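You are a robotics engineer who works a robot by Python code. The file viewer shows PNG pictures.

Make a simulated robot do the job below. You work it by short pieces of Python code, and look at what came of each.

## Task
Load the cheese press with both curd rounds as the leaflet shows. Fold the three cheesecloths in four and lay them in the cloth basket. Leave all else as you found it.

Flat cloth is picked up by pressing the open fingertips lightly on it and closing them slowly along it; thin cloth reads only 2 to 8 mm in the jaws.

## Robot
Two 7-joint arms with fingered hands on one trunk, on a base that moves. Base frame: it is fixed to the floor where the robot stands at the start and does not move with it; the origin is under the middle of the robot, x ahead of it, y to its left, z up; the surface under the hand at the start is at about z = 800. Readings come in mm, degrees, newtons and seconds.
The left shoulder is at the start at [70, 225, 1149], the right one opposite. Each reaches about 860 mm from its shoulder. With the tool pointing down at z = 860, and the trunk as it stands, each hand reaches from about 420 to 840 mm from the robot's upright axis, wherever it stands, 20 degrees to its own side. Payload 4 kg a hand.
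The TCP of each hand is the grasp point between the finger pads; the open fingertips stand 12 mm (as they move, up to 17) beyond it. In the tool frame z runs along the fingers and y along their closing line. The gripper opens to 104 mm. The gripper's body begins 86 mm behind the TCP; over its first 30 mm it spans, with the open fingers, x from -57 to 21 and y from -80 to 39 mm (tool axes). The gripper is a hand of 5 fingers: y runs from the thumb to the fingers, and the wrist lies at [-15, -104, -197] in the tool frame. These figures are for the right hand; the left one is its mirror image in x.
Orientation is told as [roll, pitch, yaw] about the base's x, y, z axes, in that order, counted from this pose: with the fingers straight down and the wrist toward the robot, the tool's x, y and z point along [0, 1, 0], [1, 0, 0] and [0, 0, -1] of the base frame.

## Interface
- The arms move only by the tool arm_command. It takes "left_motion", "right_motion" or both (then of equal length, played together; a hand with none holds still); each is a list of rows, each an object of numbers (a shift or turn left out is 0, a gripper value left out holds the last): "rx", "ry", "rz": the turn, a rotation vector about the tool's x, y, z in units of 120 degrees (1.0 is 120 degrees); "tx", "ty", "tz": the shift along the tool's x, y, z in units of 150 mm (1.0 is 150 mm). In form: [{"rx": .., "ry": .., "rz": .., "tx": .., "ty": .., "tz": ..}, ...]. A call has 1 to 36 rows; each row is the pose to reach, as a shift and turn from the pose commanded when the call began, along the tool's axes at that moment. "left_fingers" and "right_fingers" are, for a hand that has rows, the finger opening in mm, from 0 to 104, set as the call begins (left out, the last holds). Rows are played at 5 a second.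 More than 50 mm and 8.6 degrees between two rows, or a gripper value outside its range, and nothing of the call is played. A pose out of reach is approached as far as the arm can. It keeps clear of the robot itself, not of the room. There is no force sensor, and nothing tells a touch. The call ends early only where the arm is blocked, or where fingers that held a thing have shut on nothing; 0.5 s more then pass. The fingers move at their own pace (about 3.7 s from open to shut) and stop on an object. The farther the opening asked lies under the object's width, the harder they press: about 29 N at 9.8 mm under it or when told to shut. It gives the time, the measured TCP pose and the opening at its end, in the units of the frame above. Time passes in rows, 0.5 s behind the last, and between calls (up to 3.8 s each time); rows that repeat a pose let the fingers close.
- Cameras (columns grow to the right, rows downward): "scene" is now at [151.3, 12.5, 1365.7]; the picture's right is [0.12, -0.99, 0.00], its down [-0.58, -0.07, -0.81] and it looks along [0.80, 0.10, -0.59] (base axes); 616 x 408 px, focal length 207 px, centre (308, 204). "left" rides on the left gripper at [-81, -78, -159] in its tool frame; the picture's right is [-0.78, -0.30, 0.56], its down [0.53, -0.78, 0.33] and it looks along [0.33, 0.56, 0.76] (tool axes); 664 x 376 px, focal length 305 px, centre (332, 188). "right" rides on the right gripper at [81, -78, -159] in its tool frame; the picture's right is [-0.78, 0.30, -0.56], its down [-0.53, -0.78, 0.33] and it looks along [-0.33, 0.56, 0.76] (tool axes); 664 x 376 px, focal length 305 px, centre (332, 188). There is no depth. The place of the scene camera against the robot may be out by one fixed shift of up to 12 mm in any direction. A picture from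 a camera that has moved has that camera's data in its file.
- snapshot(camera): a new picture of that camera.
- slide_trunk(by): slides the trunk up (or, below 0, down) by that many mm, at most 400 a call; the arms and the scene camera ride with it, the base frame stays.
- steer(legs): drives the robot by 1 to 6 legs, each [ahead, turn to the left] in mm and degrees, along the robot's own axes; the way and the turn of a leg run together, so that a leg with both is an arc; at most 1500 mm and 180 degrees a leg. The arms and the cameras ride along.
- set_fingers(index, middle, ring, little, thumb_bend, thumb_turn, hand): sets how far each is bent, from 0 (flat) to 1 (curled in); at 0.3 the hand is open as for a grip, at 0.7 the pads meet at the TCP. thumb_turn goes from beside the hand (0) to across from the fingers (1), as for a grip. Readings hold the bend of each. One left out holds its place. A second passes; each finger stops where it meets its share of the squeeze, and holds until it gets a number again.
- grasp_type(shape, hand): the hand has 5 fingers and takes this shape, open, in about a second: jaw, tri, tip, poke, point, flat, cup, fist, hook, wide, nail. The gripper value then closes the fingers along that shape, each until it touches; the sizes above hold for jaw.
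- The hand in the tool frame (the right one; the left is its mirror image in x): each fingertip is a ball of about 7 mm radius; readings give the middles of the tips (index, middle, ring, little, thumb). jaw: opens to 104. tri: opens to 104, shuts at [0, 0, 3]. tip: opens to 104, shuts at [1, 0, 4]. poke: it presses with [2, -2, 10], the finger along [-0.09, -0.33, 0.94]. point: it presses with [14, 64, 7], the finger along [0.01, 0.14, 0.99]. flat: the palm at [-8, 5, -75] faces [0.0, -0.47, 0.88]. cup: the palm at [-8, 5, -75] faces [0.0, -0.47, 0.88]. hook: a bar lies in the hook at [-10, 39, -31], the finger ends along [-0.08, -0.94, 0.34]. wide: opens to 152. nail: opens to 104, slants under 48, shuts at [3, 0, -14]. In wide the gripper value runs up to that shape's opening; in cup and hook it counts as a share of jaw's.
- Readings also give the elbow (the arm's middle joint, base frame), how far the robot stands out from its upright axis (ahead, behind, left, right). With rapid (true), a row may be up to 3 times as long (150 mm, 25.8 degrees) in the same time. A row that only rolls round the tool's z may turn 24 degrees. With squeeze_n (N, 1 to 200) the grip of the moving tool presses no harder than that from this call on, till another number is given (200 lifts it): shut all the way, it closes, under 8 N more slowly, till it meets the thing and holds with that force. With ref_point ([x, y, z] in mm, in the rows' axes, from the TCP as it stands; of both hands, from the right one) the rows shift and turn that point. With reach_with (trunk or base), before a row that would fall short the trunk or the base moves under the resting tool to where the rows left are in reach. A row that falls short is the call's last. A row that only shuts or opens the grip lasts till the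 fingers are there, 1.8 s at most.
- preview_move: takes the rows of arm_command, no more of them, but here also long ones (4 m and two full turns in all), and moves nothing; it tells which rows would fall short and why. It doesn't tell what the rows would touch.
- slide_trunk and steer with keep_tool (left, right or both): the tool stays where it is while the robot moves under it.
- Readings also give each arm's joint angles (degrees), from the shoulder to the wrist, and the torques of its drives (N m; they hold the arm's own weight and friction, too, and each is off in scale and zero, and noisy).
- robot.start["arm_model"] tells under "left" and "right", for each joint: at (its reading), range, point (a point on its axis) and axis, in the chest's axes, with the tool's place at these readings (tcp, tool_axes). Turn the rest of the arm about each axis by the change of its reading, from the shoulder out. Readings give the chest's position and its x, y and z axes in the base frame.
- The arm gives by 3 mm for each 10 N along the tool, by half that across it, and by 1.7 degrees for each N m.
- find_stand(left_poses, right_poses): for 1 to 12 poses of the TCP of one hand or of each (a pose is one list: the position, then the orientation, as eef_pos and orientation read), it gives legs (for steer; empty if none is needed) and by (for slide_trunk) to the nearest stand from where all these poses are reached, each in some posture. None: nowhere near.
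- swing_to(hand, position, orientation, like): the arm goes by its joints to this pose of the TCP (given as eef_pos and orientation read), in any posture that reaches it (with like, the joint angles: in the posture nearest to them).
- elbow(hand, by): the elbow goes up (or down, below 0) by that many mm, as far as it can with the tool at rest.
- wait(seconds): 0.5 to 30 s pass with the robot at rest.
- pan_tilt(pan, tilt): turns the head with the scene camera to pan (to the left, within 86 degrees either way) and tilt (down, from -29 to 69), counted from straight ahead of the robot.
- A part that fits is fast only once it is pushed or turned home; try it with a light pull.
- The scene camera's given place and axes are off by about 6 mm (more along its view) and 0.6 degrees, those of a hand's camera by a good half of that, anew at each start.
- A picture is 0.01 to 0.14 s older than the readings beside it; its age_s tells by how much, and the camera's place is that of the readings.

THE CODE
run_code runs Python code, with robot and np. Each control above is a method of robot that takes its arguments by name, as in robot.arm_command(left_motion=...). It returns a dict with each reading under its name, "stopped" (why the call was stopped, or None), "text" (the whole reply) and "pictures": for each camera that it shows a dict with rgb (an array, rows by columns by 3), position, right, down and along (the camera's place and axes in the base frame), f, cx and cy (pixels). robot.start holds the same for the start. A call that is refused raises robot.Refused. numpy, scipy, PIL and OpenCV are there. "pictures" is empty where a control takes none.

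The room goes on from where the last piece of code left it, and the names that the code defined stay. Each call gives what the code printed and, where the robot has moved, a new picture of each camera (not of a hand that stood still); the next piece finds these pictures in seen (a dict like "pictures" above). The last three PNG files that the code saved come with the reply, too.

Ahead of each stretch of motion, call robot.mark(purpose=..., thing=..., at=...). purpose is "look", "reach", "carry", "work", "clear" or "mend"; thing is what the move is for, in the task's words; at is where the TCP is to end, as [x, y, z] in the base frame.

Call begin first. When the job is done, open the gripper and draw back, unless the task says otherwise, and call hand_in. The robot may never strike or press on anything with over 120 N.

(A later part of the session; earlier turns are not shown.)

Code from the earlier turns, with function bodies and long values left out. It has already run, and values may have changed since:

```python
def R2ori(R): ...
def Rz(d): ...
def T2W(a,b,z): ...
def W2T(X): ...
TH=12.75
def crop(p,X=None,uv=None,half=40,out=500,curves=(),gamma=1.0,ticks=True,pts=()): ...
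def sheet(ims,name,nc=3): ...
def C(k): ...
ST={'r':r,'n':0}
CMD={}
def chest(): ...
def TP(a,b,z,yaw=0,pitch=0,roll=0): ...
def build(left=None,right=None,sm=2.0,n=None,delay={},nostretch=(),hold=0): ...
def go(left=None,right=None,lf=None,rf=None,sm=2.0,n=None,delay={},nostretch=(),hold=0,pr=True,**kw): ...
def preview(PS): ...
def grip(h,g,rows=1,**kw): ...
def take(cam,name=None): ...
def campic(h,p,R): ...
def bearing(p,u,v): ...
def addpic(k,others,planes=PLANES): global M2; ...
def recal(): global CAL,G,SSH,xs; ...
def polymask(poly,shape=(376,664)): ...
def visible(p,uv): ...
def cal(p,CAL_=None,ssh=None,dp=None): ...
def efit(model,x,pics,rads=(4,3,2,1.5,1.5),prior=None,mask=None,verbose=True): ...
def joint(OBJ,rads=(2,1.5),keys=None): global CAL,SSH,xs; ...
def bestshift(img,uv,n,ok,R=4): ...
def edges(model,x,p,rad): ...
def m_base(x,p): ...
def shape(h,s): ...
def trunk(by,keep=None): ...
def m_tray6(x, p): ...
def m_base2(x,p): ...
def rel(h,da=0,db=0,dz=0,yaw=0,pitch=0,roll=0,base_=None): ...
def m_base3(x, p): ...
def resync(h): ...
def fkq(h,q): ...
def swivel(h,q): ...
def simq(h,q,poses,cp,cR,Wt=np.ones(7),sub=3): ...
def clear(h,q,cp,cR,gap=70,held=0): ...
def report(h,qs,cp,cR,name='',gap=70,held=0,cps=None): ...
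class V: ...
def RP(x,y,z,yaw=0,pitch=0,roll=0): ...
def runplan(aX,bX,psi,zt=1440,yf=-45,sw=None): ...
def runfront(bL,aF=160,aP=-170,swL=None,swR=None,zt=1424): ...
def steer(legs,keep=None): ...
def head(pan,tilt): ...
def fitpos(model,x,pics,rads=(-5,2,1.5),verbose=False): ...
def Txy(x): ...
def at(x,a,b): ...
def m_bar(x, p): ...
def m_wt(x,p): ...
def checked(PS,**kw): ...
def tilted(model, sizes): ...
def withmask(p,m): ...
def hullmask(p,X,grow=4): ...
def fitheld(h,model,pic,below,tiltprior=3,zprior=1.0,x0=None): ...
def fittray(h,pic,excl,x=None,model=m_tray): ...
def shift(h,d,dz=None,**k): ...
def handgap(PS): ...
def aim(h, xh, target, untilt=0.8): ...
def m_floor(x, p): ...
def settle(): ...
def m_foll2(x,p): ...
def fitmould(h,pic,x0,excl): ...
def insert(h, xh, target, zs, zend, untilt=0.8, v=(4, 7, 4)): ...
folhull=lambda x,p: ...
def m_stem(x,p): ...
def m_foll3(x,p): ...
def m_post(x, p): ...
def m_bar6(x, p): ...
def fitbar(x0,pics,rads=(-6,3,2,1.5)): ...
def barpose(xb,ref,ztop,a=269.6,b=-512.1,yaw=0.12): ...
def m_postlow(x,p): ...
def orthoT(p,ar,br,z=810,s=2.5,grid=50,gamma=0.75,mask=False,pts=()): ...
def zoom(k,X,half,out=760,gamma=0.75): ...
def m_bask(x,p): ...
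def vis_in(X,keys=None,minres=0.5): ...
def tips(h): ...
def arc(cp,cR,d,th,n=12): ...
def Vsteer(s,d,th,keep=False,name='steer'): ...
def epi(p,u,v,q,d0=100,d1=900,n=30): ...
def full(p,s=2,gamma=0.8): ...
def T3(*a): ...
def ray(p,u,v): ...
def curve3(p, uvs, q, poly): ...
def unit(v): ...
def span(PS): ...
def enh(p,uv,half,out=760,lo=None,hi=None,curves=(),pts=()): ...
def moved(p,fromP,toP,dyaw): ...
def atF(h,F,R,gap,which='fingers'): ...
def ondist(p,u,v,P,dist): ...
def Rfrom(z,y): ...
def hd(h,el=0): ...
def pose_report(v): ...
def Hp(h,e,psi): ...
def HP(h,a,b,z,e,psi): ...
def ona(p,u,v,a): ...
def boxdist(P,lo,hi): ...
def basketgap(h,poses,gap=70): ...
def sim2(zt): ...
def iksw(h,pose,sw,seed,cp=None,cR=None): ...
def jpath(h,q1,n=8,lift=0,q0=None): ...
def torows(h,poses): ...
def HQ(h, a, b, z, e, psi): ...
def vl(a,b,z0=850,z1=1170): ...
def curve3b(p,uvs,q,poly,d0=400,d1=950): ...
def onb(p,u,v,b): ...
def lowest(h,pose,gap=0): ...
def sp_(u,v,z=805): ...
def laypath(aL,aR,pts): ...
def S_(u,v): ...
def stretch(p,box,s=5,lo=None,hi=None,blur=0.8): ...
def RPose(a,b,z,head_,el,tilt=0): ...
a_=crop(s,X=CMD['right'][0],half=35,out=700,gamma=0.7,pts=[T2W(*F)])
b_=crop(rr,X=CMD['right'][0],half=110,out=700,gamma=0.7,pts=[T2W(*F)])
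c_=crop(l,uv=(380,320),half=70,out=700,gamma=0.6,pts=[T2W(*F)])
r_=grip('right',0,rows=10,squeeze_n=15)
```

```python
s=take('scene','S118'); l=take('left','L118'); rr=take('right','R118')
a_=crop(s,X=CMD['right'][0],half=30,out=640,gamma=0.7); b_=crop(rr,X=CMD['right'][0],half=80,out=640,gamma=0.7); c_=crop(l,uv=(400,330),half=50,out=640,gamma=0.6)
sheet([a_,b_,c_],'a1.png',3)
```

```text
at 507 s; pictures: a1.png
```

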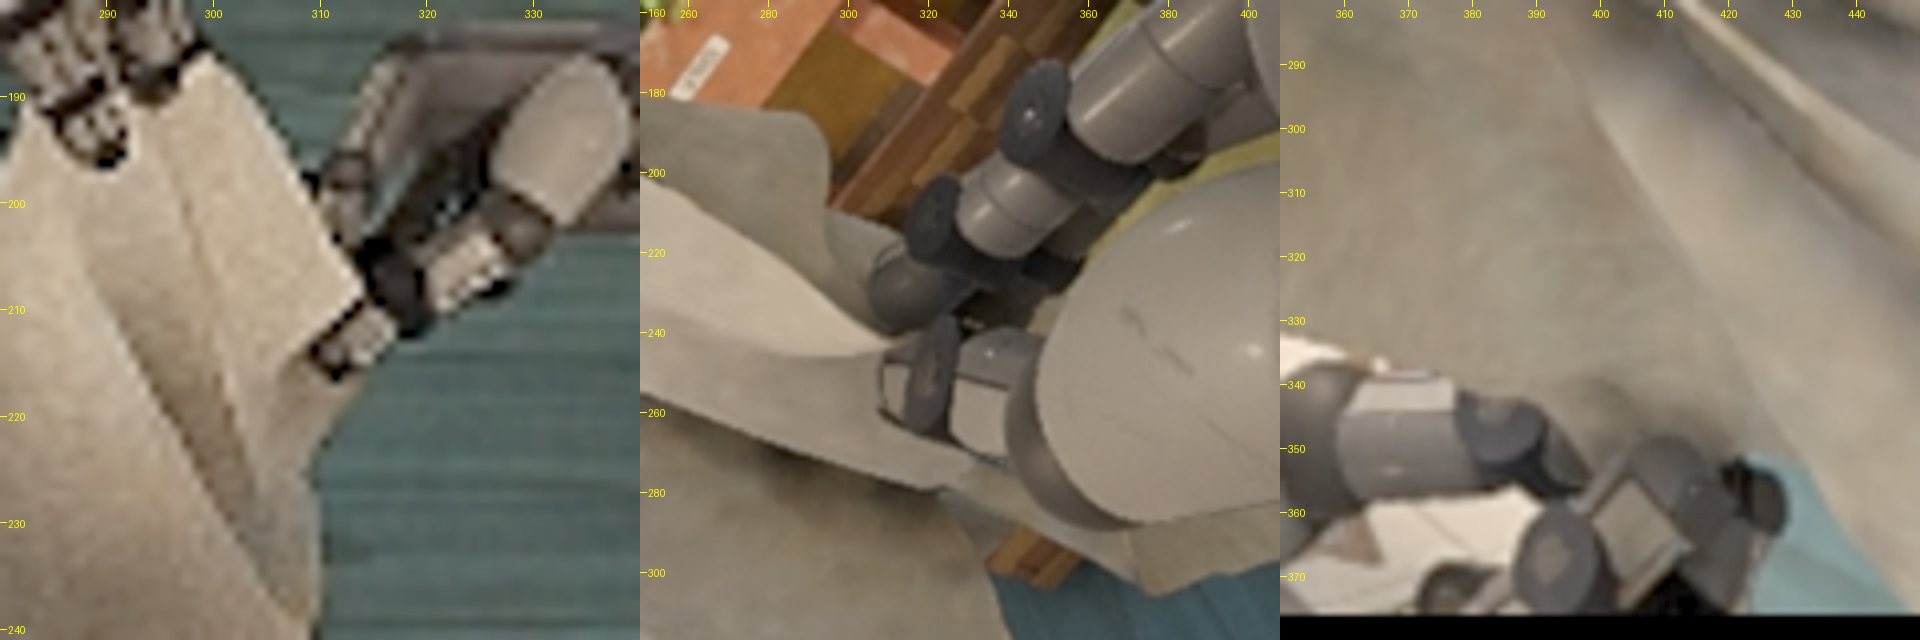

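```python
for rp in [(360,40,1350,15,-25,15),(370,50,1370,15,-35,10),(380,60,1350,25,-25,10)]:
    Rw=[TP(375,75,1215,yaw=38,pitch=-5,roll=50),TP(*rp)]
    v=V('right'); v.go(Rw,'r'); pose_report(v)
Lw=[TP(325,185,1300,yaw=-115,pitch=-28,roll=8),TP(345,195,1350,yaw=-85,pitch=-32,roll=0)]
v=V('left'); v.go(Lw,'l'); pose_report(v)
def LPose(a,b,z,head_,el,tilt=0):
    zz=hd(head_,el); y=np.array([-np.sin(np.radians(head_)),np.cos(np.radians(head_)),0.]); x=np.cross(y,zz)
    return (T2W(a,b,z),Rz(TH)@np.c_[x,y,zz]@Rz(-tilt))
print(np.round(R2ori(Rz(-TH)@LPose(0,0,0,-53,-10)[1])))
import copy
for hh in (-90,-110,-130):
    w=copy.deepcopy(v); F=np.array([380,100,1035.])
    w.go([TP(350,290,1290,yaw=-65,pitch=-25,roll=-20),LPose(*(F-110*hd(hh,-15)),hh,-15)],'pre %d'%hh); w.go([LPose(*F,hh,-12)],'  in'); pose_report(w)
```

```text
r (13)       arm leaf 116 post 196 | hand leaf 115 post 298 wall 470 | marg 13 J4 | L 306-555 | sw 68..81 end 81 [ 94  54 -72 130  56 -64  71]
      elbow [ 130. -357. 1391.] wrist [ 209.  -68. 1475.]
r (15)       arm leaf 116 post 196 | hand leaf 115 post 298 wall 470 | marg 10 J4 | L 292-556 | sw 68..81 end 81 [ 92  50 -71 133  41 -68  75]
      elbow [ 146. -344. 1386.] wrist [ 194.  -48. 1467.]
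r (13)       arm leaf 116 post 196 | hand leaf 115 post 298 wall 470 | marg 20 J4 | L 339-555 | sw 68..81 end 81 [ 94  50 -73 123  60 -58  59]
      elbow [ 147. -342. 1393.] wrist [ 242.  -59. 1480.]
l (9)        arm leaf 535 post 729 | hand leaf 420 post 537 wall 489 | marg 19 J6 | L 427-495 | sw 51..55 end 55 [ 67  45 -40 104 116 -65 -32]
      elbow [ 160.  569. 1288.] wrist [ 343.  389. 1462.]
[-80.   0.  37.]
pre -90 (15) arm leaf 566 post 705 | hand leaf 367 post 547 wall 509 | marg 36 J5 | L 427-443 | sw 56..71 end 70 [ 24  48 -50 100 127 -12   1]
  in (5)     arm leaf 463 post 597 | hand leaf 262 post 439 wall 518 | marg 37 J5 | L 445-468 | sw 60..69 end 60 [ 28  34 -60  93 123  -2   1]
      elbow [  70.  520. 1126.] wrist [ 276.  296. 1061.]
pre -110 (14) arm leaf 550 post 731 | hand leaf 340 post 552 wall 466 | marg 32 J5 | L 427-535 | sw 56..65 end 62 [ 36  37 -48  74 132 -46 -10]
  in (5)     arm leaf 460 post 625 | hand leaf 250 post 443 wall 470 | marg 32 J5 | L 523-533 | sw 55..61 end 55 [ 32  28 -53  78 129 -35  -9]
      elbow [  97.  491. 1125.] wrist [ 349.  320. 1061.]
pre -130 (13) arm leaf 512 post 726 | hand leaf 306 post 531 wall 416 | marg 27 J4 | L 427-629 | sw 55..62 end 55 [ 56  16 -52  30 131 -81 -24]
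  in (5)     arm leaf 439 post 635 | hand leaf 241 post 429 wall 422 | marg 31 J4 | L 587-624 | sw 53..55 end 53 [ 43  19 -53  54 130 -64 -17]
      elbow [ 153.  439. 1146.] wrist [ 426.  317. 1061.]
at 507 s; pictures: none, as the robot has not moved
```

```python
Rw=[TP(372,80,1210,yaw=38,pitch=-5,roll=50)+(20,6),TP(375,60,1350,yaw=20,pitch=-22,roll=8)+(20,6)]
Lw=[TP(325,178,1290,yaw=-115,pitch=-28,roll=8)+(12,5),TP(350,205,1345,yaw=-85,pitch=-32,roll=0)+(12,5)]
PS=build(left=Lw,right=Rw)
print(len(PS['left']),span(PS),handgap(PS))
```

```text
17 [153. 148. 143. 138. 134. 132. 130. 129. 128. 128. 130. 132. 134. 138.
 142. 146. 147.] 69.48184411644826
at 507 s; pictures: none, as the robot has not moved
```

```python
robot.mark(purpose='mend',thing='white cheesecloth: hang it from the corner in the right hand',at=[float(x) for x in T2W(375,60,1350)])
r_=checked(PS); print(np.array(r_['right_fingertips']))
```

```text
left(17)     arm leaf 531 post 725 | hand leaf 420 post 535 wall 489 | marg 19 J6 | L 431-495 | sw 51..55 end 55 [ 66  45 -39 103 117 -66 -34]
right(17)    arm leaf 114 post 196 | hand leaf 113 post 297 wall 469 | marg 19 J4 | L 335-558 | sw 68..83 end 83 [ 98  47 -75 124  59 -67  65]
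t 510.7 chest [-168.9, 90.5, 1371.6] hd 12.13
left T [ 350.3  203.5 1345.5] oriT [  0.3 -32.3 -85.2] err [ 0.3 -1.5  0.5] gap 0.0 q [ 65  45 -39 103 117 -66 -34] elbT [ 156  572 1284]
right T [ 374.    60.3 1350.2] oriT [  8.1 -22.2  19.8] err [-1.   0.3  0.2] gap 0.0 q [ 98  46 -75 124  58 -67  66] elbT [ 158 -329 1410]
[[  8.3   0.9   4.6]
 [ -6.5   0.6   4.2]
 [-25.6  -5.6 -65.5]
 [-36.8  -5.  -71.9]
 [  0.7  -9.5   4.1]]
at 511 s; pictures: scene, right, left
```

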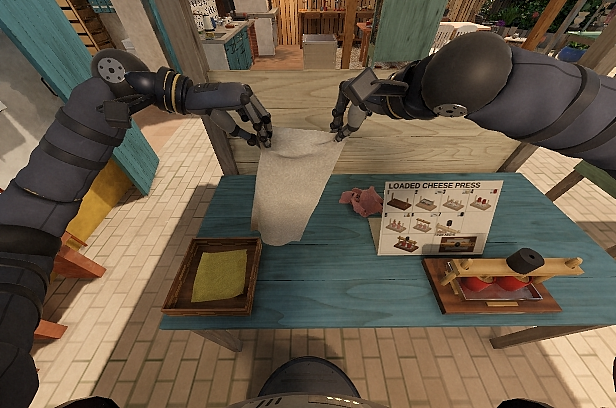

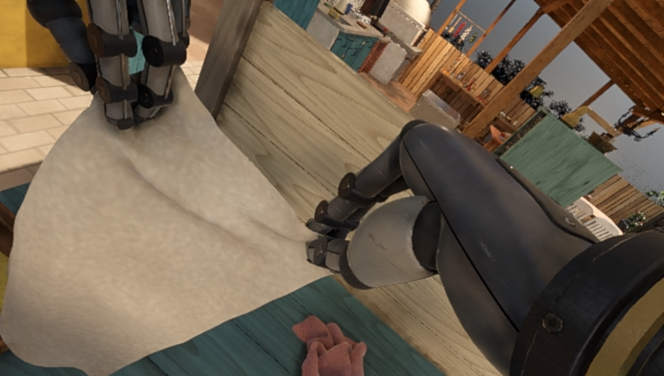

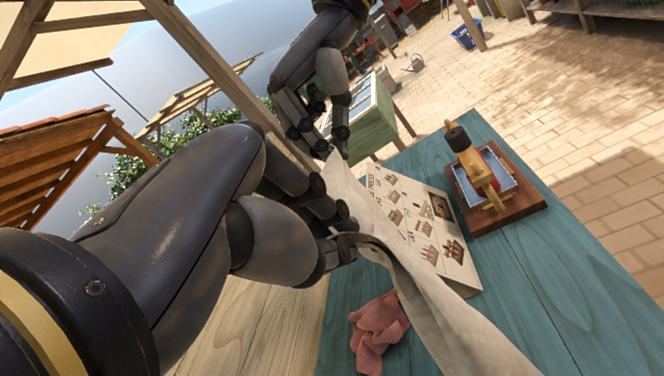

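```python
robot.mark(purpose='mend',thing='white cheesecloth: take the neighbouring corner with the left hand',at=[float(x) for x in T2W(385,110,1035)])
Lw=[TP(352,250,1355,yaw=-75,pitch=-30,roll=-8)+(20,6),TP(375,300,1270,yaw=-55,pitch=-22,roll=-32)+(30,7),LPose(420,270,1085,-108,-18)+(30,7)]
PS=build(left=Lw,delay={'left':4})
print(len(PS['left']),handgap(PS),basketgap('left',PS['left'],50))
r_=checked(PS,lf=50)
```

```text
20 76.81139729081296 187.7
left(20)     arm leaf 620 post 800 | hand leaf 411 post 623 wall 463 | marg 30 J5 | L 431-529 | sw 55..67 end 67 [ 36  45 -46  76 134 -50  -9]
t 516.2 chest [-168.9, 90.6, 1371.4] hd 12.13
left T [ 420.4  270.  1084.7] oriT [-72.2   0.2 -17.8] err [ 0.4 -0.  -0.3] gap 50.2 q [ 37  45 -46  76 134 -49  -9] elbT [  86  571 1184]
at 516 s; pictures: scene, left
```

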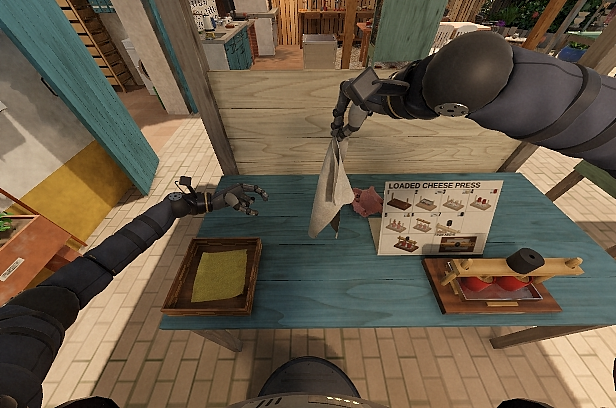

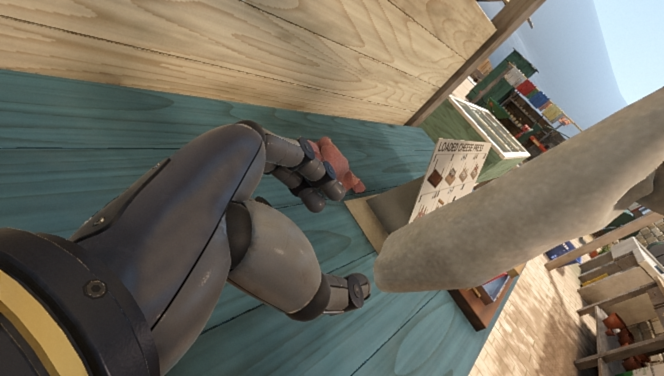

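```python
s=take('scene','S119'); l=take('left','L119'); rr=take('right','R119')
full(s,7,0.8).crop((250*7,115*7,390*7,275*7)).save('s.png'); full(l,2,0.7).save('l.png'); full(rr,2,0.7).save('r.png')
```

```text
at 517 s; pictures: s.png, l.png, r.png
```

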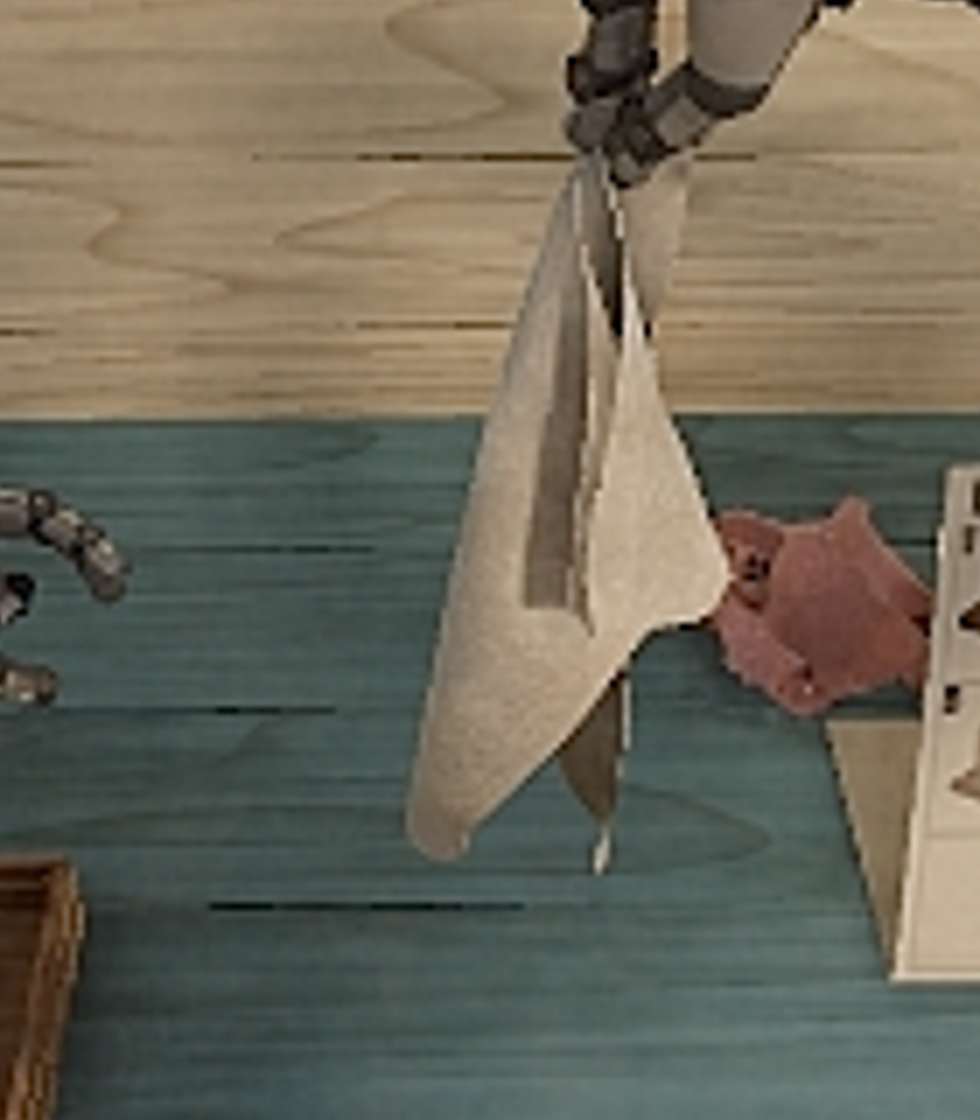

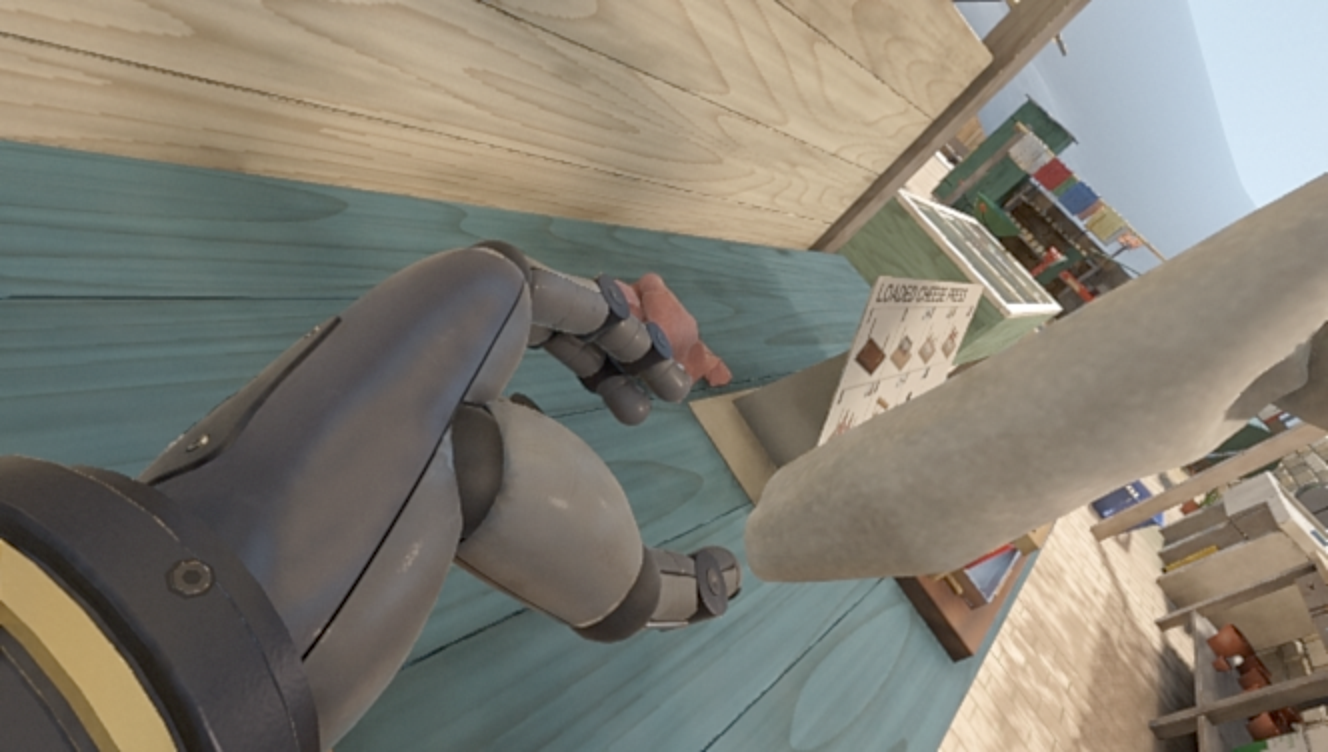

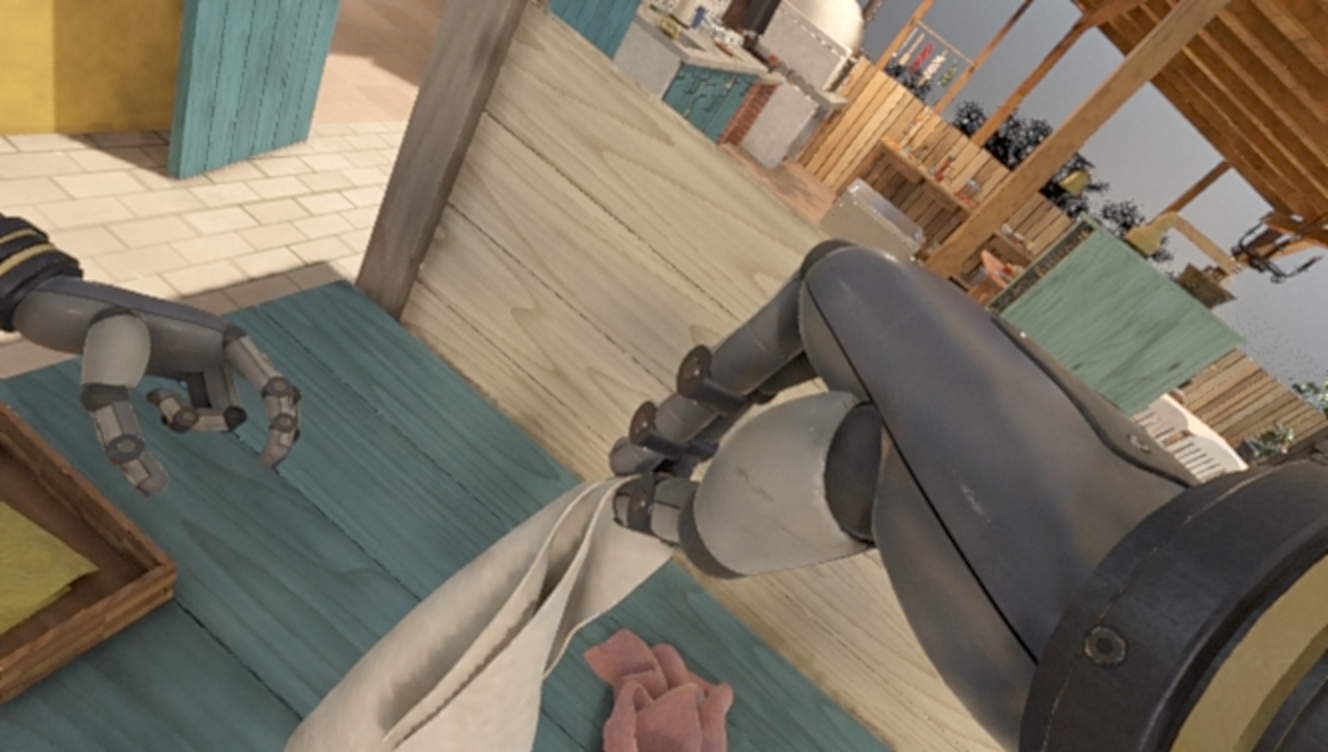

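```python
stretch(rr,(170,215,370,376),7,50,210,0.5).save('a1.png')
stretch(s,(305,125,365,245),12,50,210,0.3).save('a2.png')
a_=stretch(C('L118'),(340,300,460,376),8,50,170,0.5); b_=stretch(C('L117'),(340,300,460,376),8,50,170,0.5); sheet([a_,b_],'a3.png',2)
```

```text
at 517 s; pictures: a1.png, a2.png, a3.png
```

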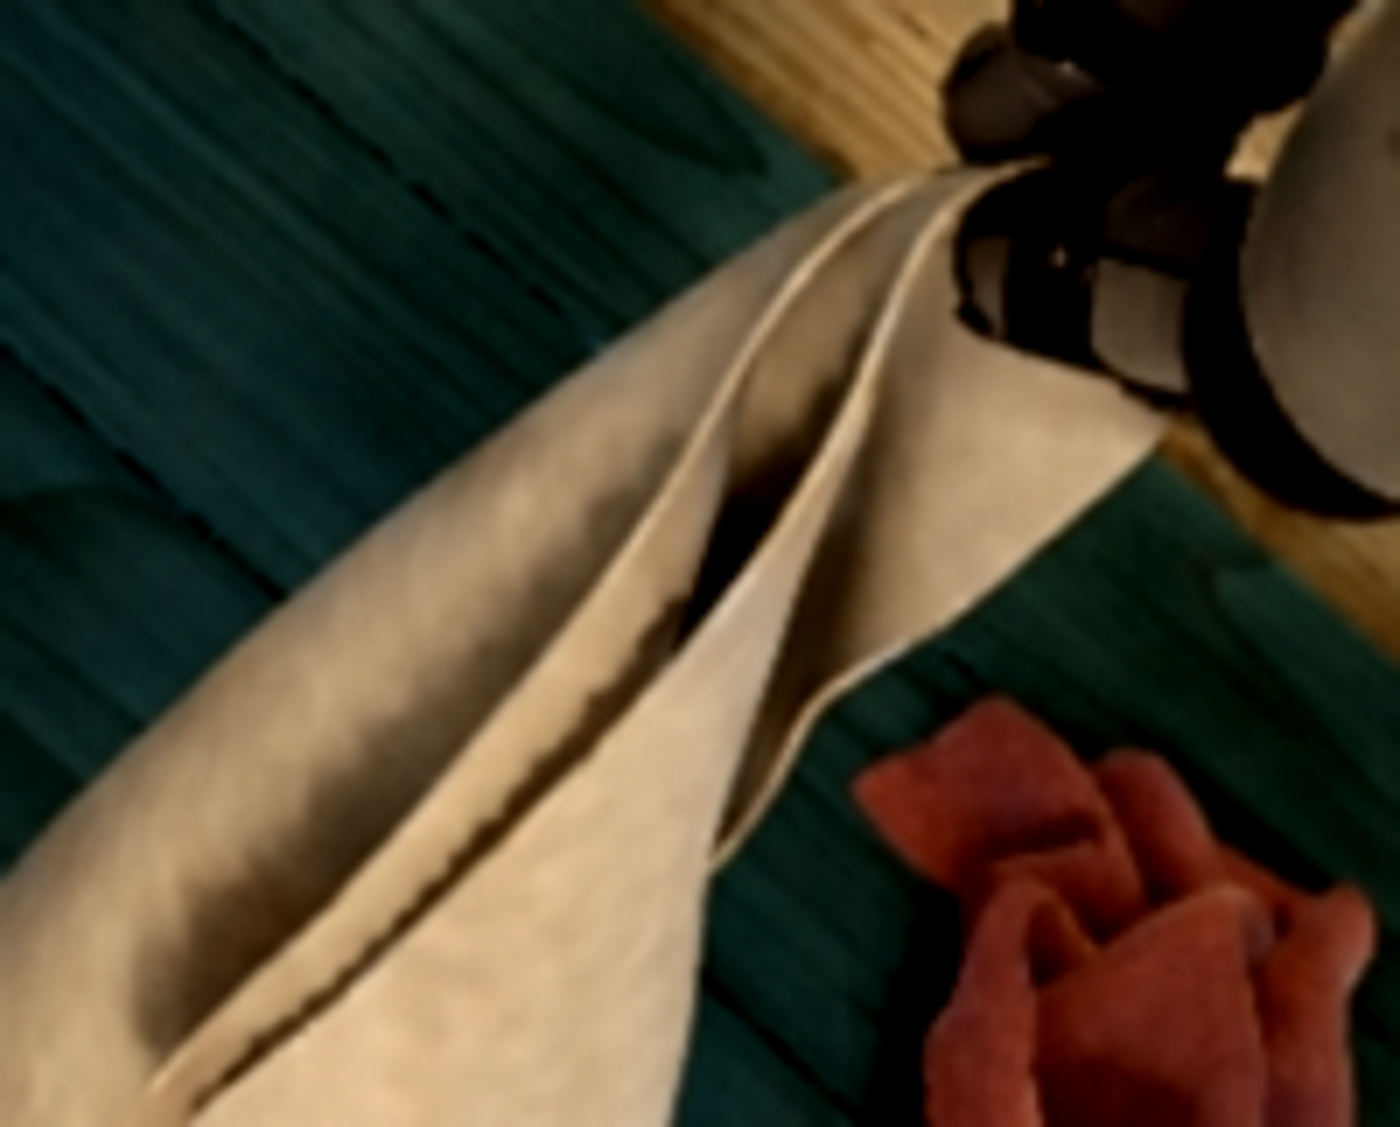

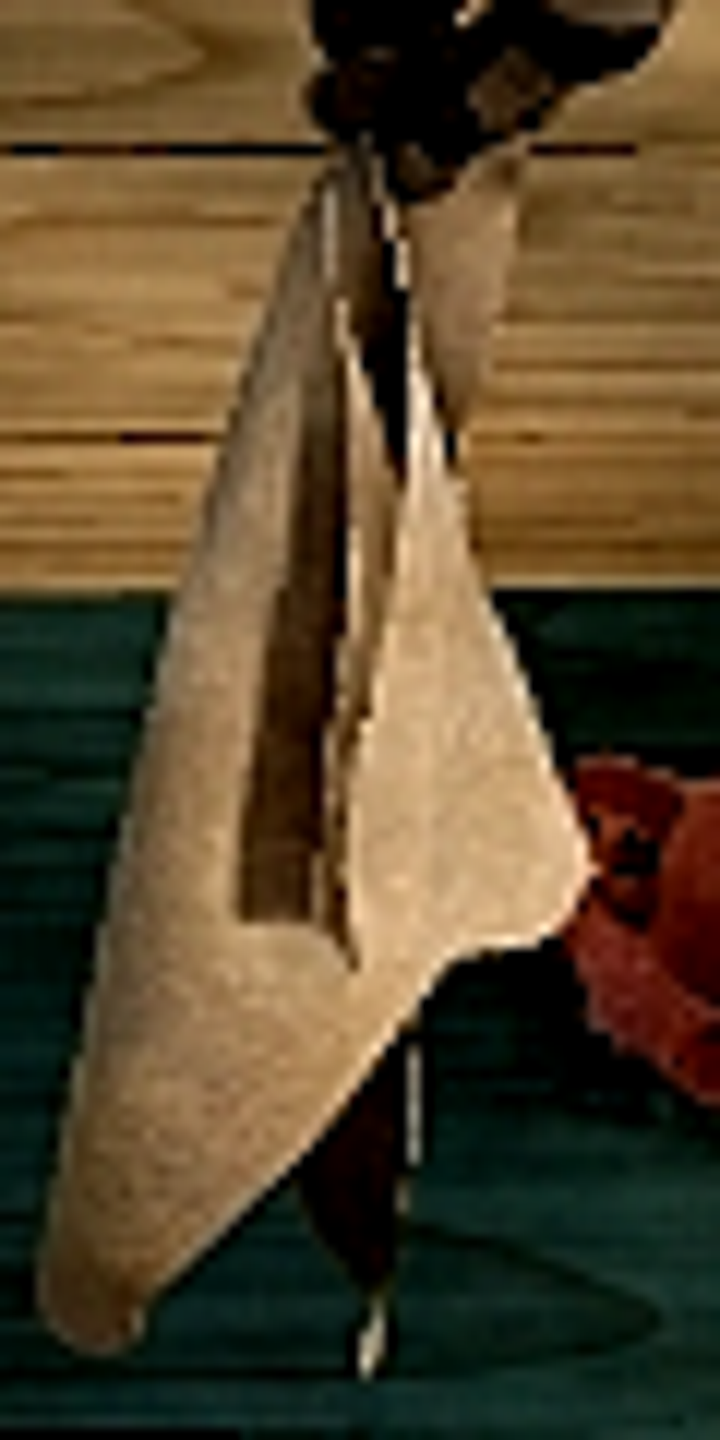

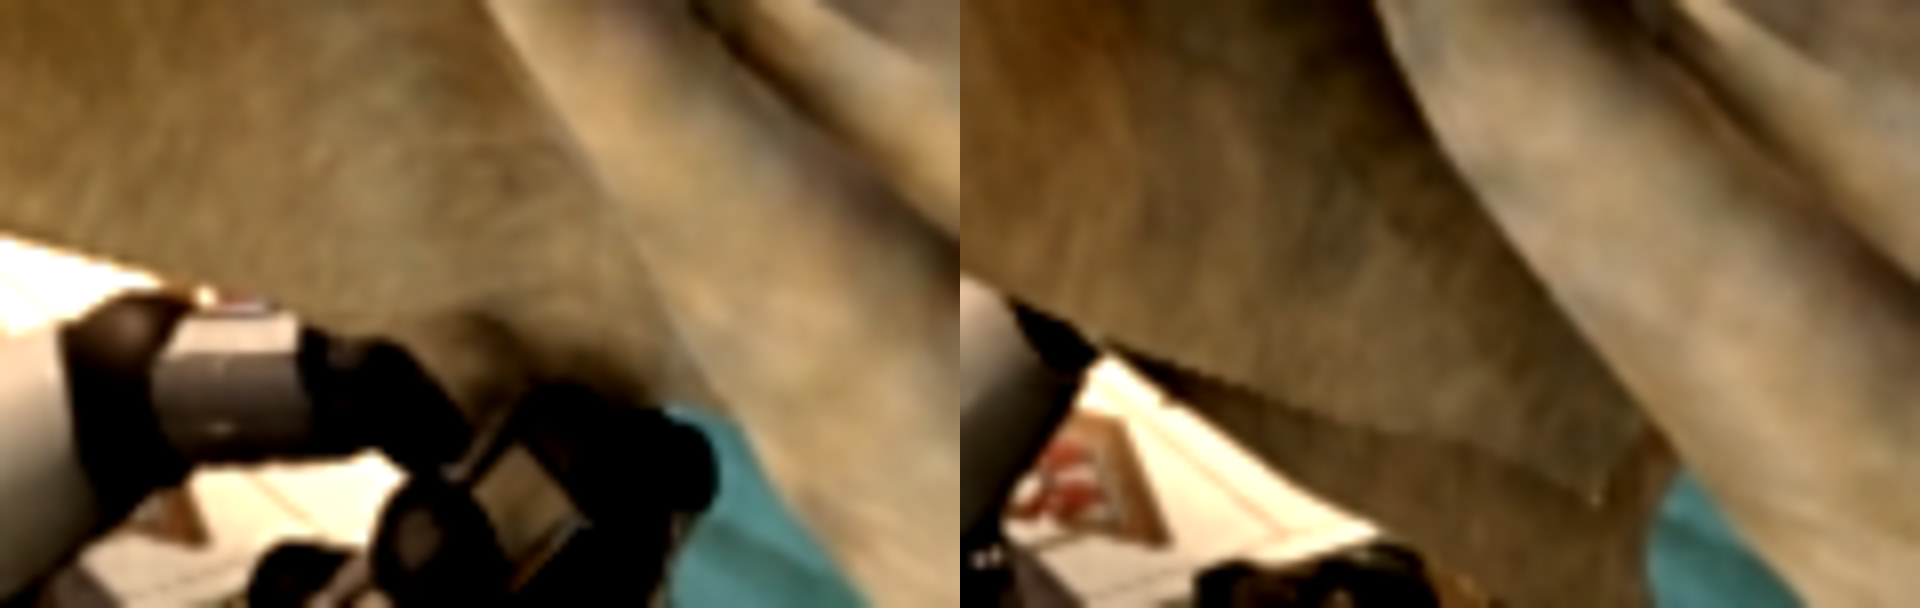

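```python
polyS_L=[(333,140),(333.5,150),(334,165),(333,185),(332,197),(334.3,205.5)]; polyS_R=[(336,138),(339,148),(339,160),(337.5,175),(335,187),(334.5,205)]
print('left edge'); EL=curve3b(rr,[(300,240),(278,265),(262,290),(235,325),(210,352),(192,370)],s,polyS_L,120,420)
print('right edge'); ER=curve3b(rr,[(300,252),(290,278),(267,308),(230,345),(197,374)],s,polyS_R,120,420)
cur=[[T2W(*x) for x in EL],[T2W(*x) for x in ER],epi(s,334.3,205.5,l,400,650),epi(s,354.3,199,l,400,650)]
crop(l,uv=(590,200),half=80,out=900,curves=cur,gamma=0.7).save('a1.png')
crop(l,uv=(590,200),half=80,out=900,gamma=0.7).save('a2.png')
print(W2T(rr['position']).round(),W2T(l['position']).round())
```

```text
left edge
(300, 240) [ 370.8   70.8 1337.4] 1.0
(278, 265) [ 344.8   70.5 1336.2] 0.03
(262, 290) [ 340.    68.4 1315.9] 0.05
(235, 325) [ 328.7   67.2 1288.4] 0.02
(210, 352) [ 314.3   68.2 1274.3] 0.06
(192, 370) [ 304.1   69.3 1266.6] 0.03
right edge
(300, 252) [ 350.2   65.6 1350.1] 0.09
(290, 278) [ 342.3   60.4 1337.6] 0.03
(267, 308) [ 329.9   59.5 1321. ] 0.03
(230, 345) [ 310.6   62.  1303.4] 0.04
(197, 374) [ 297.8   65.5 1284. ] 0.02
[ 225.   64. 1476.] [ 382.  417. 1209.]
at 517 s; pictures: a1.png, a2.png
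```

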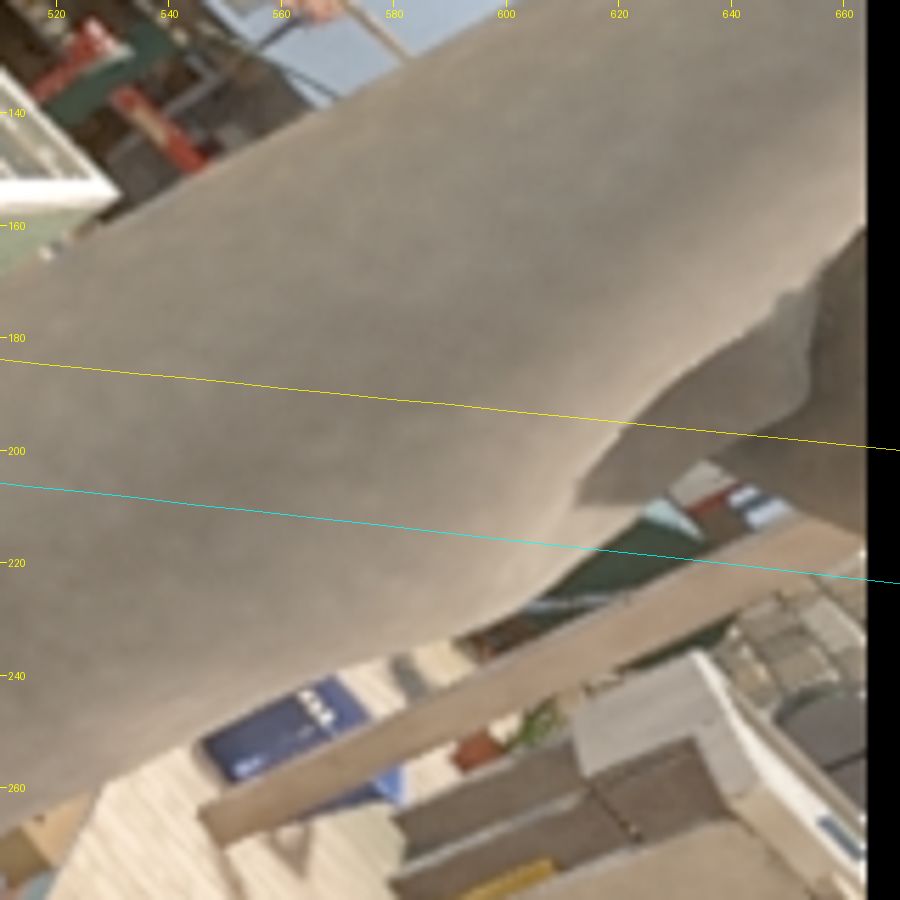

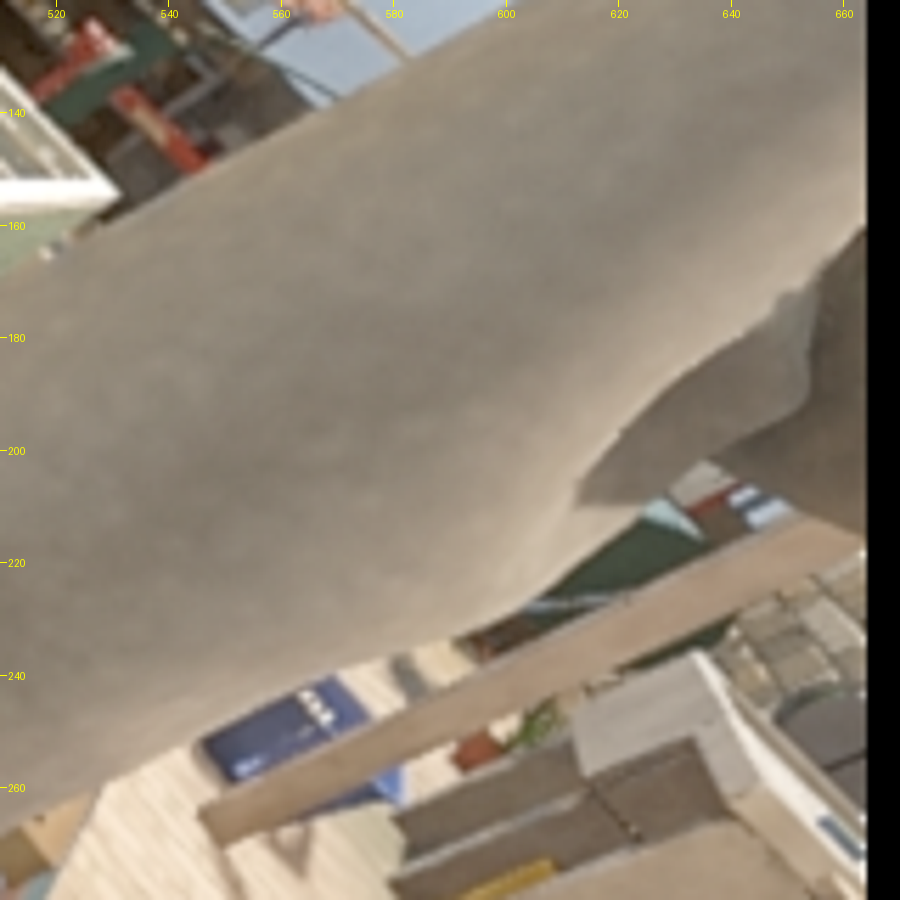

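```python
print(T3((s,334.3,205.5),(l,675,222)),T3((s,334.3,205.5),(l,690,226)))
for yaw in (-25,-40,-55):
    v=V('right'); v.go([TP(400,40,1330,yaw=yaw,pitch=-20,roll=8)],'r %d'%yaw); pose_report(v)
    hh=yaw-20; F=np.array([400,40,1195])+Rz(yaw-20)@np.array([-58,5,0])
    for el in (-15,-30):
        w=V('left'); w.go([LPose(*(F-110*hd(hh,el)),hh,el)],'  pre %d %d'%(hh,el)); w.go([LPose(*F,hh,el)],'     in'); pose_report(w)
```

```text
(array([ 300.93,   61.75, 1215.16]), np.float64(1.1)) (array([ 295.09,   62.89, 1220.41]), np.float64(0.0))
r -25 (8)    arm leaf 442 post 368 | hand leaf 332 post 499 wall 509 | marg 6 J6 | L 331-369 | sw 84..91 end 91 [ 102   27  -83  117   47 -109  103]
      elbow [ 217. -237. 1436.] wrist [ 233.   71. 1476.]
  pre -45 -15 (11) arm leaf 587 post 609 | hand leaf 407 post 515 wall 468 | marg -2 J4 | L 224-516 | sw 68..97 end 75 [ 63  34 -98 146 158 107 -12]
     in (5)  arm leaf 479 post 513 | hand leaf 318 post 440 wall 553 | marg 0 J4 | L 234-331 | sw 75..75 end 75 [ 63  22 -95 125 163  97 -10]
      elbow [ 208.  454. 1230.] wrist [ 151.  148. 1232.]
  pre -45 -30 (11) arm leaf 594 post 622 | hand leaf 405 post 520 wall 468 | marg -49 J5 | L 223-515 | sw 68..127 end 124 [ 119   17 -123  146  213   97   25]
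     in (5)  arm leaf 485 post 523 | hand leaf 318 post 439 wall 552 | marg -48 J5 | L 234-329 | sw 124..124 end 124 [ 109    7 -125  125  208   90   23]
      elbow [ 243.  370. 1470.] wrist [ 163.  137. 1281.]
r -40 (10)   arm leaf 436 post 368 | hand leaf 334 post 493 wall 514 | marg -5 J6 | L 330-401 | sw 84..93 end 93 [ 102   20  -84  110   49 -121  113]
      elbow [ 232. -195. 1441.] wrist [ 247.  113. 1476.]
  pre -60 -15 (9) arm leaf 600 post 664 | hand leaf 408 post 546 wall 468 | marg 0 J4 | L 239-516 | sw 68..100 end 94 [  78   54 -108  143  163   69   -3]
     in (5)  arm leaf 493 post 561 | hand leaf 319 post 455 wall 535 | marg -2 J5 | L 247-327 | sw 90..93 end 90 [  76   33 -105  126  166   73   -2]
      elbow [ 206.  512. 1296.] wrist [ 188.  209. 1232.]
  pre -60 -30 (9) arm leaf 603 post 673 | hand leaf 406 post 549 wall 468 | marg -11 J7 | L 234-515 | sw 68..109 end 109 [ 110   45 -121  144   14  -72  176]
     in (5)  arm leaf 497 post 568 | hand leaf 318 post 455 wall 534 | marg -9 J7 | L 242-322 | sw 109..110 end 110 [  99   26 -119  127   11  -74  181]
      elbow [ 231.  474. 1412.] wrist [ 196.  195. 1281.]
r -55 (12)   arm leaf 428 post 368 | hand leaf 338 post 488 wall 519 | marg -15 J6 | L 329-441 | sw 84..93 end 92 [ 102   13  -84  100   51 -131  122]
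      elbow [ 242. -157. 1439.] wrist [ 271.  150. 1476.]
  pre -75 -15 (7) arm leaf 602 post 709 | hand leaf 406 post 571 wall 467 | marg 9 J5 | L 304-516 | sw 68..105 end 105 [  96   61 -121  131  154   35   12]
     in (5)  arm leaf 498 post 601 | hand leaf 307 post 469 wall 517 | marg 4 J5 | L 307-353 | sw 105..106 end 105 [  90   38 -118  120  159   48   12]
      elbow [ 200.  538. 1361.] wrist [ 239.  258. 1232.]
  pre -75 -30 (7) arm leaf 604 post 715 | hand leaf 403 post 572 wall 467 | marg 11 J4 | L 293-514 | sw 68..86 end 72 [ 55  56 -59 133  33 -51 119]
     in (5)  arm leaf 502 post 606 | hand leaf 307 post 469 wall 517 | marg 11 J4 | L 296-345 | sw 64..72 end 64 [ 52  37 -65 122  17 -56 121]
      elbow [ 151.  530. 1207.] wrist [ 243.  243. 1281.]
at 517 s; pictures: none, as the robot has not moved
```

```python
for rp in [(460,30,1245,-30,-15,15),(460,30,1245,-40,-15,25),(480,0,1245,-35,-10,20)]:
    v=V('right'); v.go([TP(*rp)],'r'); pose_report(v)
    hh=rp[3]-20; F=np.array([rp[0],rp[1],rp[2]-128])+Rz(hh)@np.array([-60,3,0])
    for el in (-30,-40):
        for sw in (45,60):
            q,c=iksw('left',LPose(*F,hh,el),sw,np.array([45,35,-60,110,15,-55,130.])); q2,c2=iksw('left',LPose(*(F-100*hd(hh,el)),hh,el),sw,q)
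            print('   ',hh,el,sw,np.round(q).astype(int),c,np.round(q2).astype(int),c2)
```

```text
r (9)        arm leaf 389 post 328 | hand leaf 234 post 453 wall 450 | marg 18 J6 | L 334-404 | sw 83..86 end 86 [ 89  30 -84 109  37 -96 106]
      elbow [ 217. -251. 1369.] wrist [ 298.   48. 1398.]
    -50 -30 45 [ 37  17 -63 110 -16 -75 133] 0.0 [ 32  27 -56 130 -12 -83 127] 0.0
    -50 -30 60 [ 49  21 -76 110 -11 -78 145] 0.0 [ 45  33 -70 130  -7 -86 140] 0.0
    -50 -40 45 [ 41  14 -62 109  -8 -84 124] 0.0 [ 40  22 -55 128  -2 -96 118] 0.0
    -50 -40 60 [ 52  19 -75 109  -1 -85 136] 0.0 [ 52  28 -68 128   5 -96 132] 0.0
r (10)       arm leaf 382 post 310 | hand leaf 231 post 438 wall 453 | marg 15 J6 | L 332-393 | sw 83..84 end 83 [ 85  30 -82 112  31 -99 117]
      elbow [ 216. -251. 1350.] wrist [ 286.   49. 1385.]
    -60 -30 45 [ 35  21 -57 110  -7 -62 122] 0.0 [ 28  32 -45 128   2 -67 114] 0.0
    -60 -30 60 [ 47  27 -71 110  -5 -63 137] 0.0 [ 40  40 -60 128   2 -67 129] 0.0
    -60 -40 45 [ 39  19 -57 109   0 -73 114] 0.0 [ 37  27 -47 126   9 -82 108] 0.0
    -60 -40 60 [ 51  24 -71 109   4 -72 127] 0.0 [ 49  35 -61 126  13 -80 121] 0.0
r (9)        arm leaf 381 post 320 | hand leaf 207 post 432 wall 431 | marg 19 J4 | L 335-416 | sw 83..84 end 83 [ 88  35 -81 106  40 -91 107]
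      elbow [ 204. -274. 1364.] wrist [ 323.   10. 1404.]
    -55 -30 45 [ 39  15 -62 103 -12 -67 129] 0.0 [ 34  25 -54 124  -6 -76 123] 0.0
    -55 -30 60 [ 50  19 -75 103  -8 -69 142] 0.0 [ 47  31 -68 124  -3 -77 137] 0.0
    -55 -40 45 [ 43  12 -61 102  -4 -77 120] 0.0 [ 42  20 -54 121   2 -89 115] 0.0
    -55 -40 60 [ 54  16 -74 102   2 -77 132] 0.0 [ 54  26 -67 121   9 -87 128] 0.0
at 517 s; pictures: none, as the robot has not moved
```

```python
Rp=TP(475,10,1245,yaw=-38,pitch=-12,roll=22)
F=np.array([445,62,1117.]); Lp=LPose(*(F-125*hd(-58,-28)),-58,-28)
qL,c=iksw('left',Lp,50,np.array([35,27,-55,122,-3,-72,122.])); print(np.round(qL),c)
Lw=[w+(26,7.5) for w in jpath('left',qL,8)]; Lw[-1]=Lp+(26,7.5)
PS=build(left=Lw,right=[Rp+(20,6)])
print(len(PS['left']),handgap(PS),[tuple(W2T(p).round().astype(int).tolist()) for p,R in PS['left'][::2]])
cp,cR=chest()
for h,v in PS.items():
    qs=simq(h,ST['r'][h+'_joint angles'],v,cp,cR,sub=2); report(h,qs,cp,cR,h); print(np.round(qs[::3]).astype(int))
PS2=build(left=[LPose(410,230,1130,-85,-35)+(26,7),Lp+(26,7)],right=[Rp+(20,6)])
qs=simq('left',ST['r']['left_joint angles'],PS2['left'],cp,cR,sub=2); report('left',qs,cp,cR,'alt'); print(np.round(qs[::2]).astype(int),handgap(PS2))
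```

```text
[ 32.  34. -51. 129.  -1. -69. 123.] 0.0
16 113.49755580653175 [(415, 265, 1082), (386, 238, 1063), (355, 208, 1038), (344, 187, 1025), (355, 173, 1038), (371, 163, 1075), (382, 157, 1124), (386, 156, 1169)]
left         arm leaf 503 post 609 | hand leaf 336 post 494 wall 468 | marg 15 J4 | L 312-526 | sw 62..82 end 62 [ 44  40 -64 129  -1 -69 135]
[[ 37  45 -47  77 133 -49  -7]
 [ 44  48 -62  87 118 -45  13]
 [ 56  48 -79 101  80 -40  60]
 [ 53  45 -75 114  38 -52 103]
 [ 47  42 -68 124  13 -64 126]
 [ 44  40 -64 129  -1 -69 135]]
right        arm leaf 381 post 316 | hand leaf 214 post 434 wall 437 | marg 19 J4 | L 335-409 | sw 83..84 end 83 [ 87  33 -82 108  36 -95 112]
[[ 98  46 -75 124  58 -68  66]
 [ 95  45 -77 124  50 -73  77]
 [ 93  42 -79 121  44 -80  88]
 [ 91  39 -80 118  40 -86  98]
 [ 88  35 -81 112  37 -91 107]
 [ 87  33 -82 108  36 -95 112]]
alt          arm leaf 524 post 609 | hand leaf 357 post 505 wall 465 | marg 15 J4 | L 312-521 | sw 50..87 end 50 [ 33  34 -52 129  -1 -69 124]
[[ 37  46 -47  78 133 -47  -7]
 [ 40  53 -54  93 122 -30   9]
 [ 57  60 -77 106  76 -14  64]
 [ 43  55 -59 117  35 -33 100]
 [ 35  46 -52 125  15 -51 116]
 [ 33  36 -52 128   1 -67 123]] 116.59371188248747
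at 517 s; pictures: none, as the robot has not moved
```

```python
robot.mark(purpose='reach',thing='white cheesecloth: top of the lengthwise fold',at=[float(x) for x in T2W(*F)])
PS=build(left=[LPose(408,225,1125,-86,-41)+(26,7),Lp+(26,7)],right=[Rp+(20,6)])
r_=checked(PS)
```

```text
left(12)     arm leaf 524 post 609 | hand leaf 357 post 505 wall 465 | marg 15 J4 | L 312-520 | sw 53..84 end 53 [ 35  36 -54 129  -1 -69 126]
right(12)    arm leaf 381 post 316 | hand leaf 214 post 434 wall 437 | marg 19 J4 | L 335-409 | sw 83..84 end 83 [ 87  33 -82 108  36 -95 112]
t 520.2 chest [-169.1, 90.2, 1370.5] hd 12.13
left T [ 386.   155.3 1176.3] oriT [-62.2   0.4  32.3] err [-0.5 -0.3  0.6] gap 50.2 q [ 35  36 -54 129  -1 -70 127] elbT [  98  526 1149]
right T [ 474.4    8.9 1244.9] oriT [ 22.2 -12.2 -38.2] err [-0.6 -1.1 -0.1] gap 0.0 q [ 87  33 -82 108  36 -95 112] elbT [ 209 -266 1358]
at 520 s; pictures: scene, right, left
```

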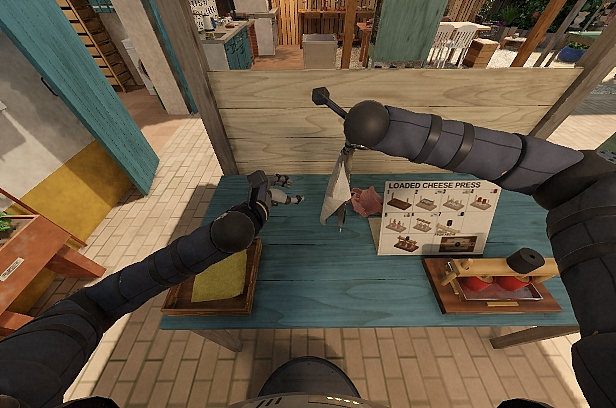

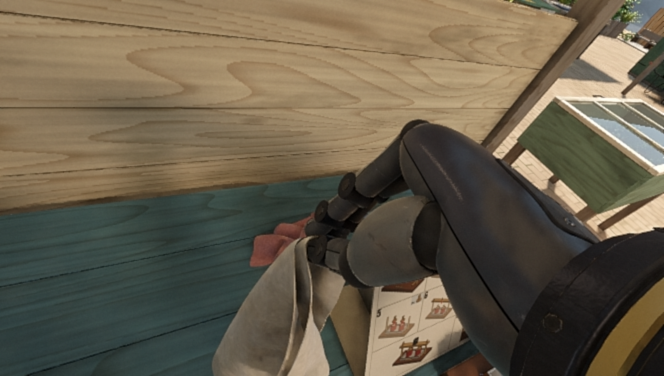

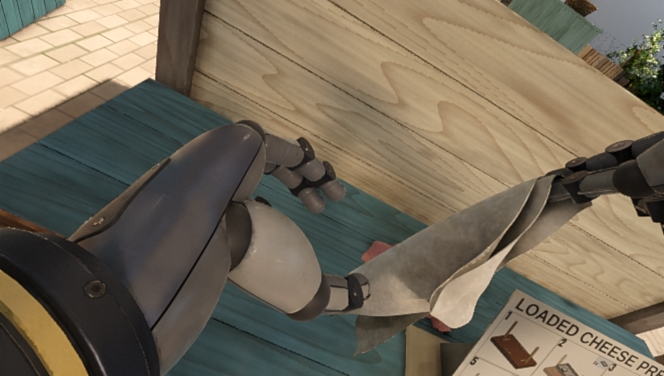

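```python
s=take('scene','S120'); l=take('left','L120'); rr=take('right','R120')
full(s,8,0.8).crop((270*8,135*8,390*8,255*8)).save('s.png'); full(l,2,0.7).save('l.png'); full(rr,2,0.7).save('r.png')
```

```text
at 522 s; pictures: s.png, l.png, r.png
```

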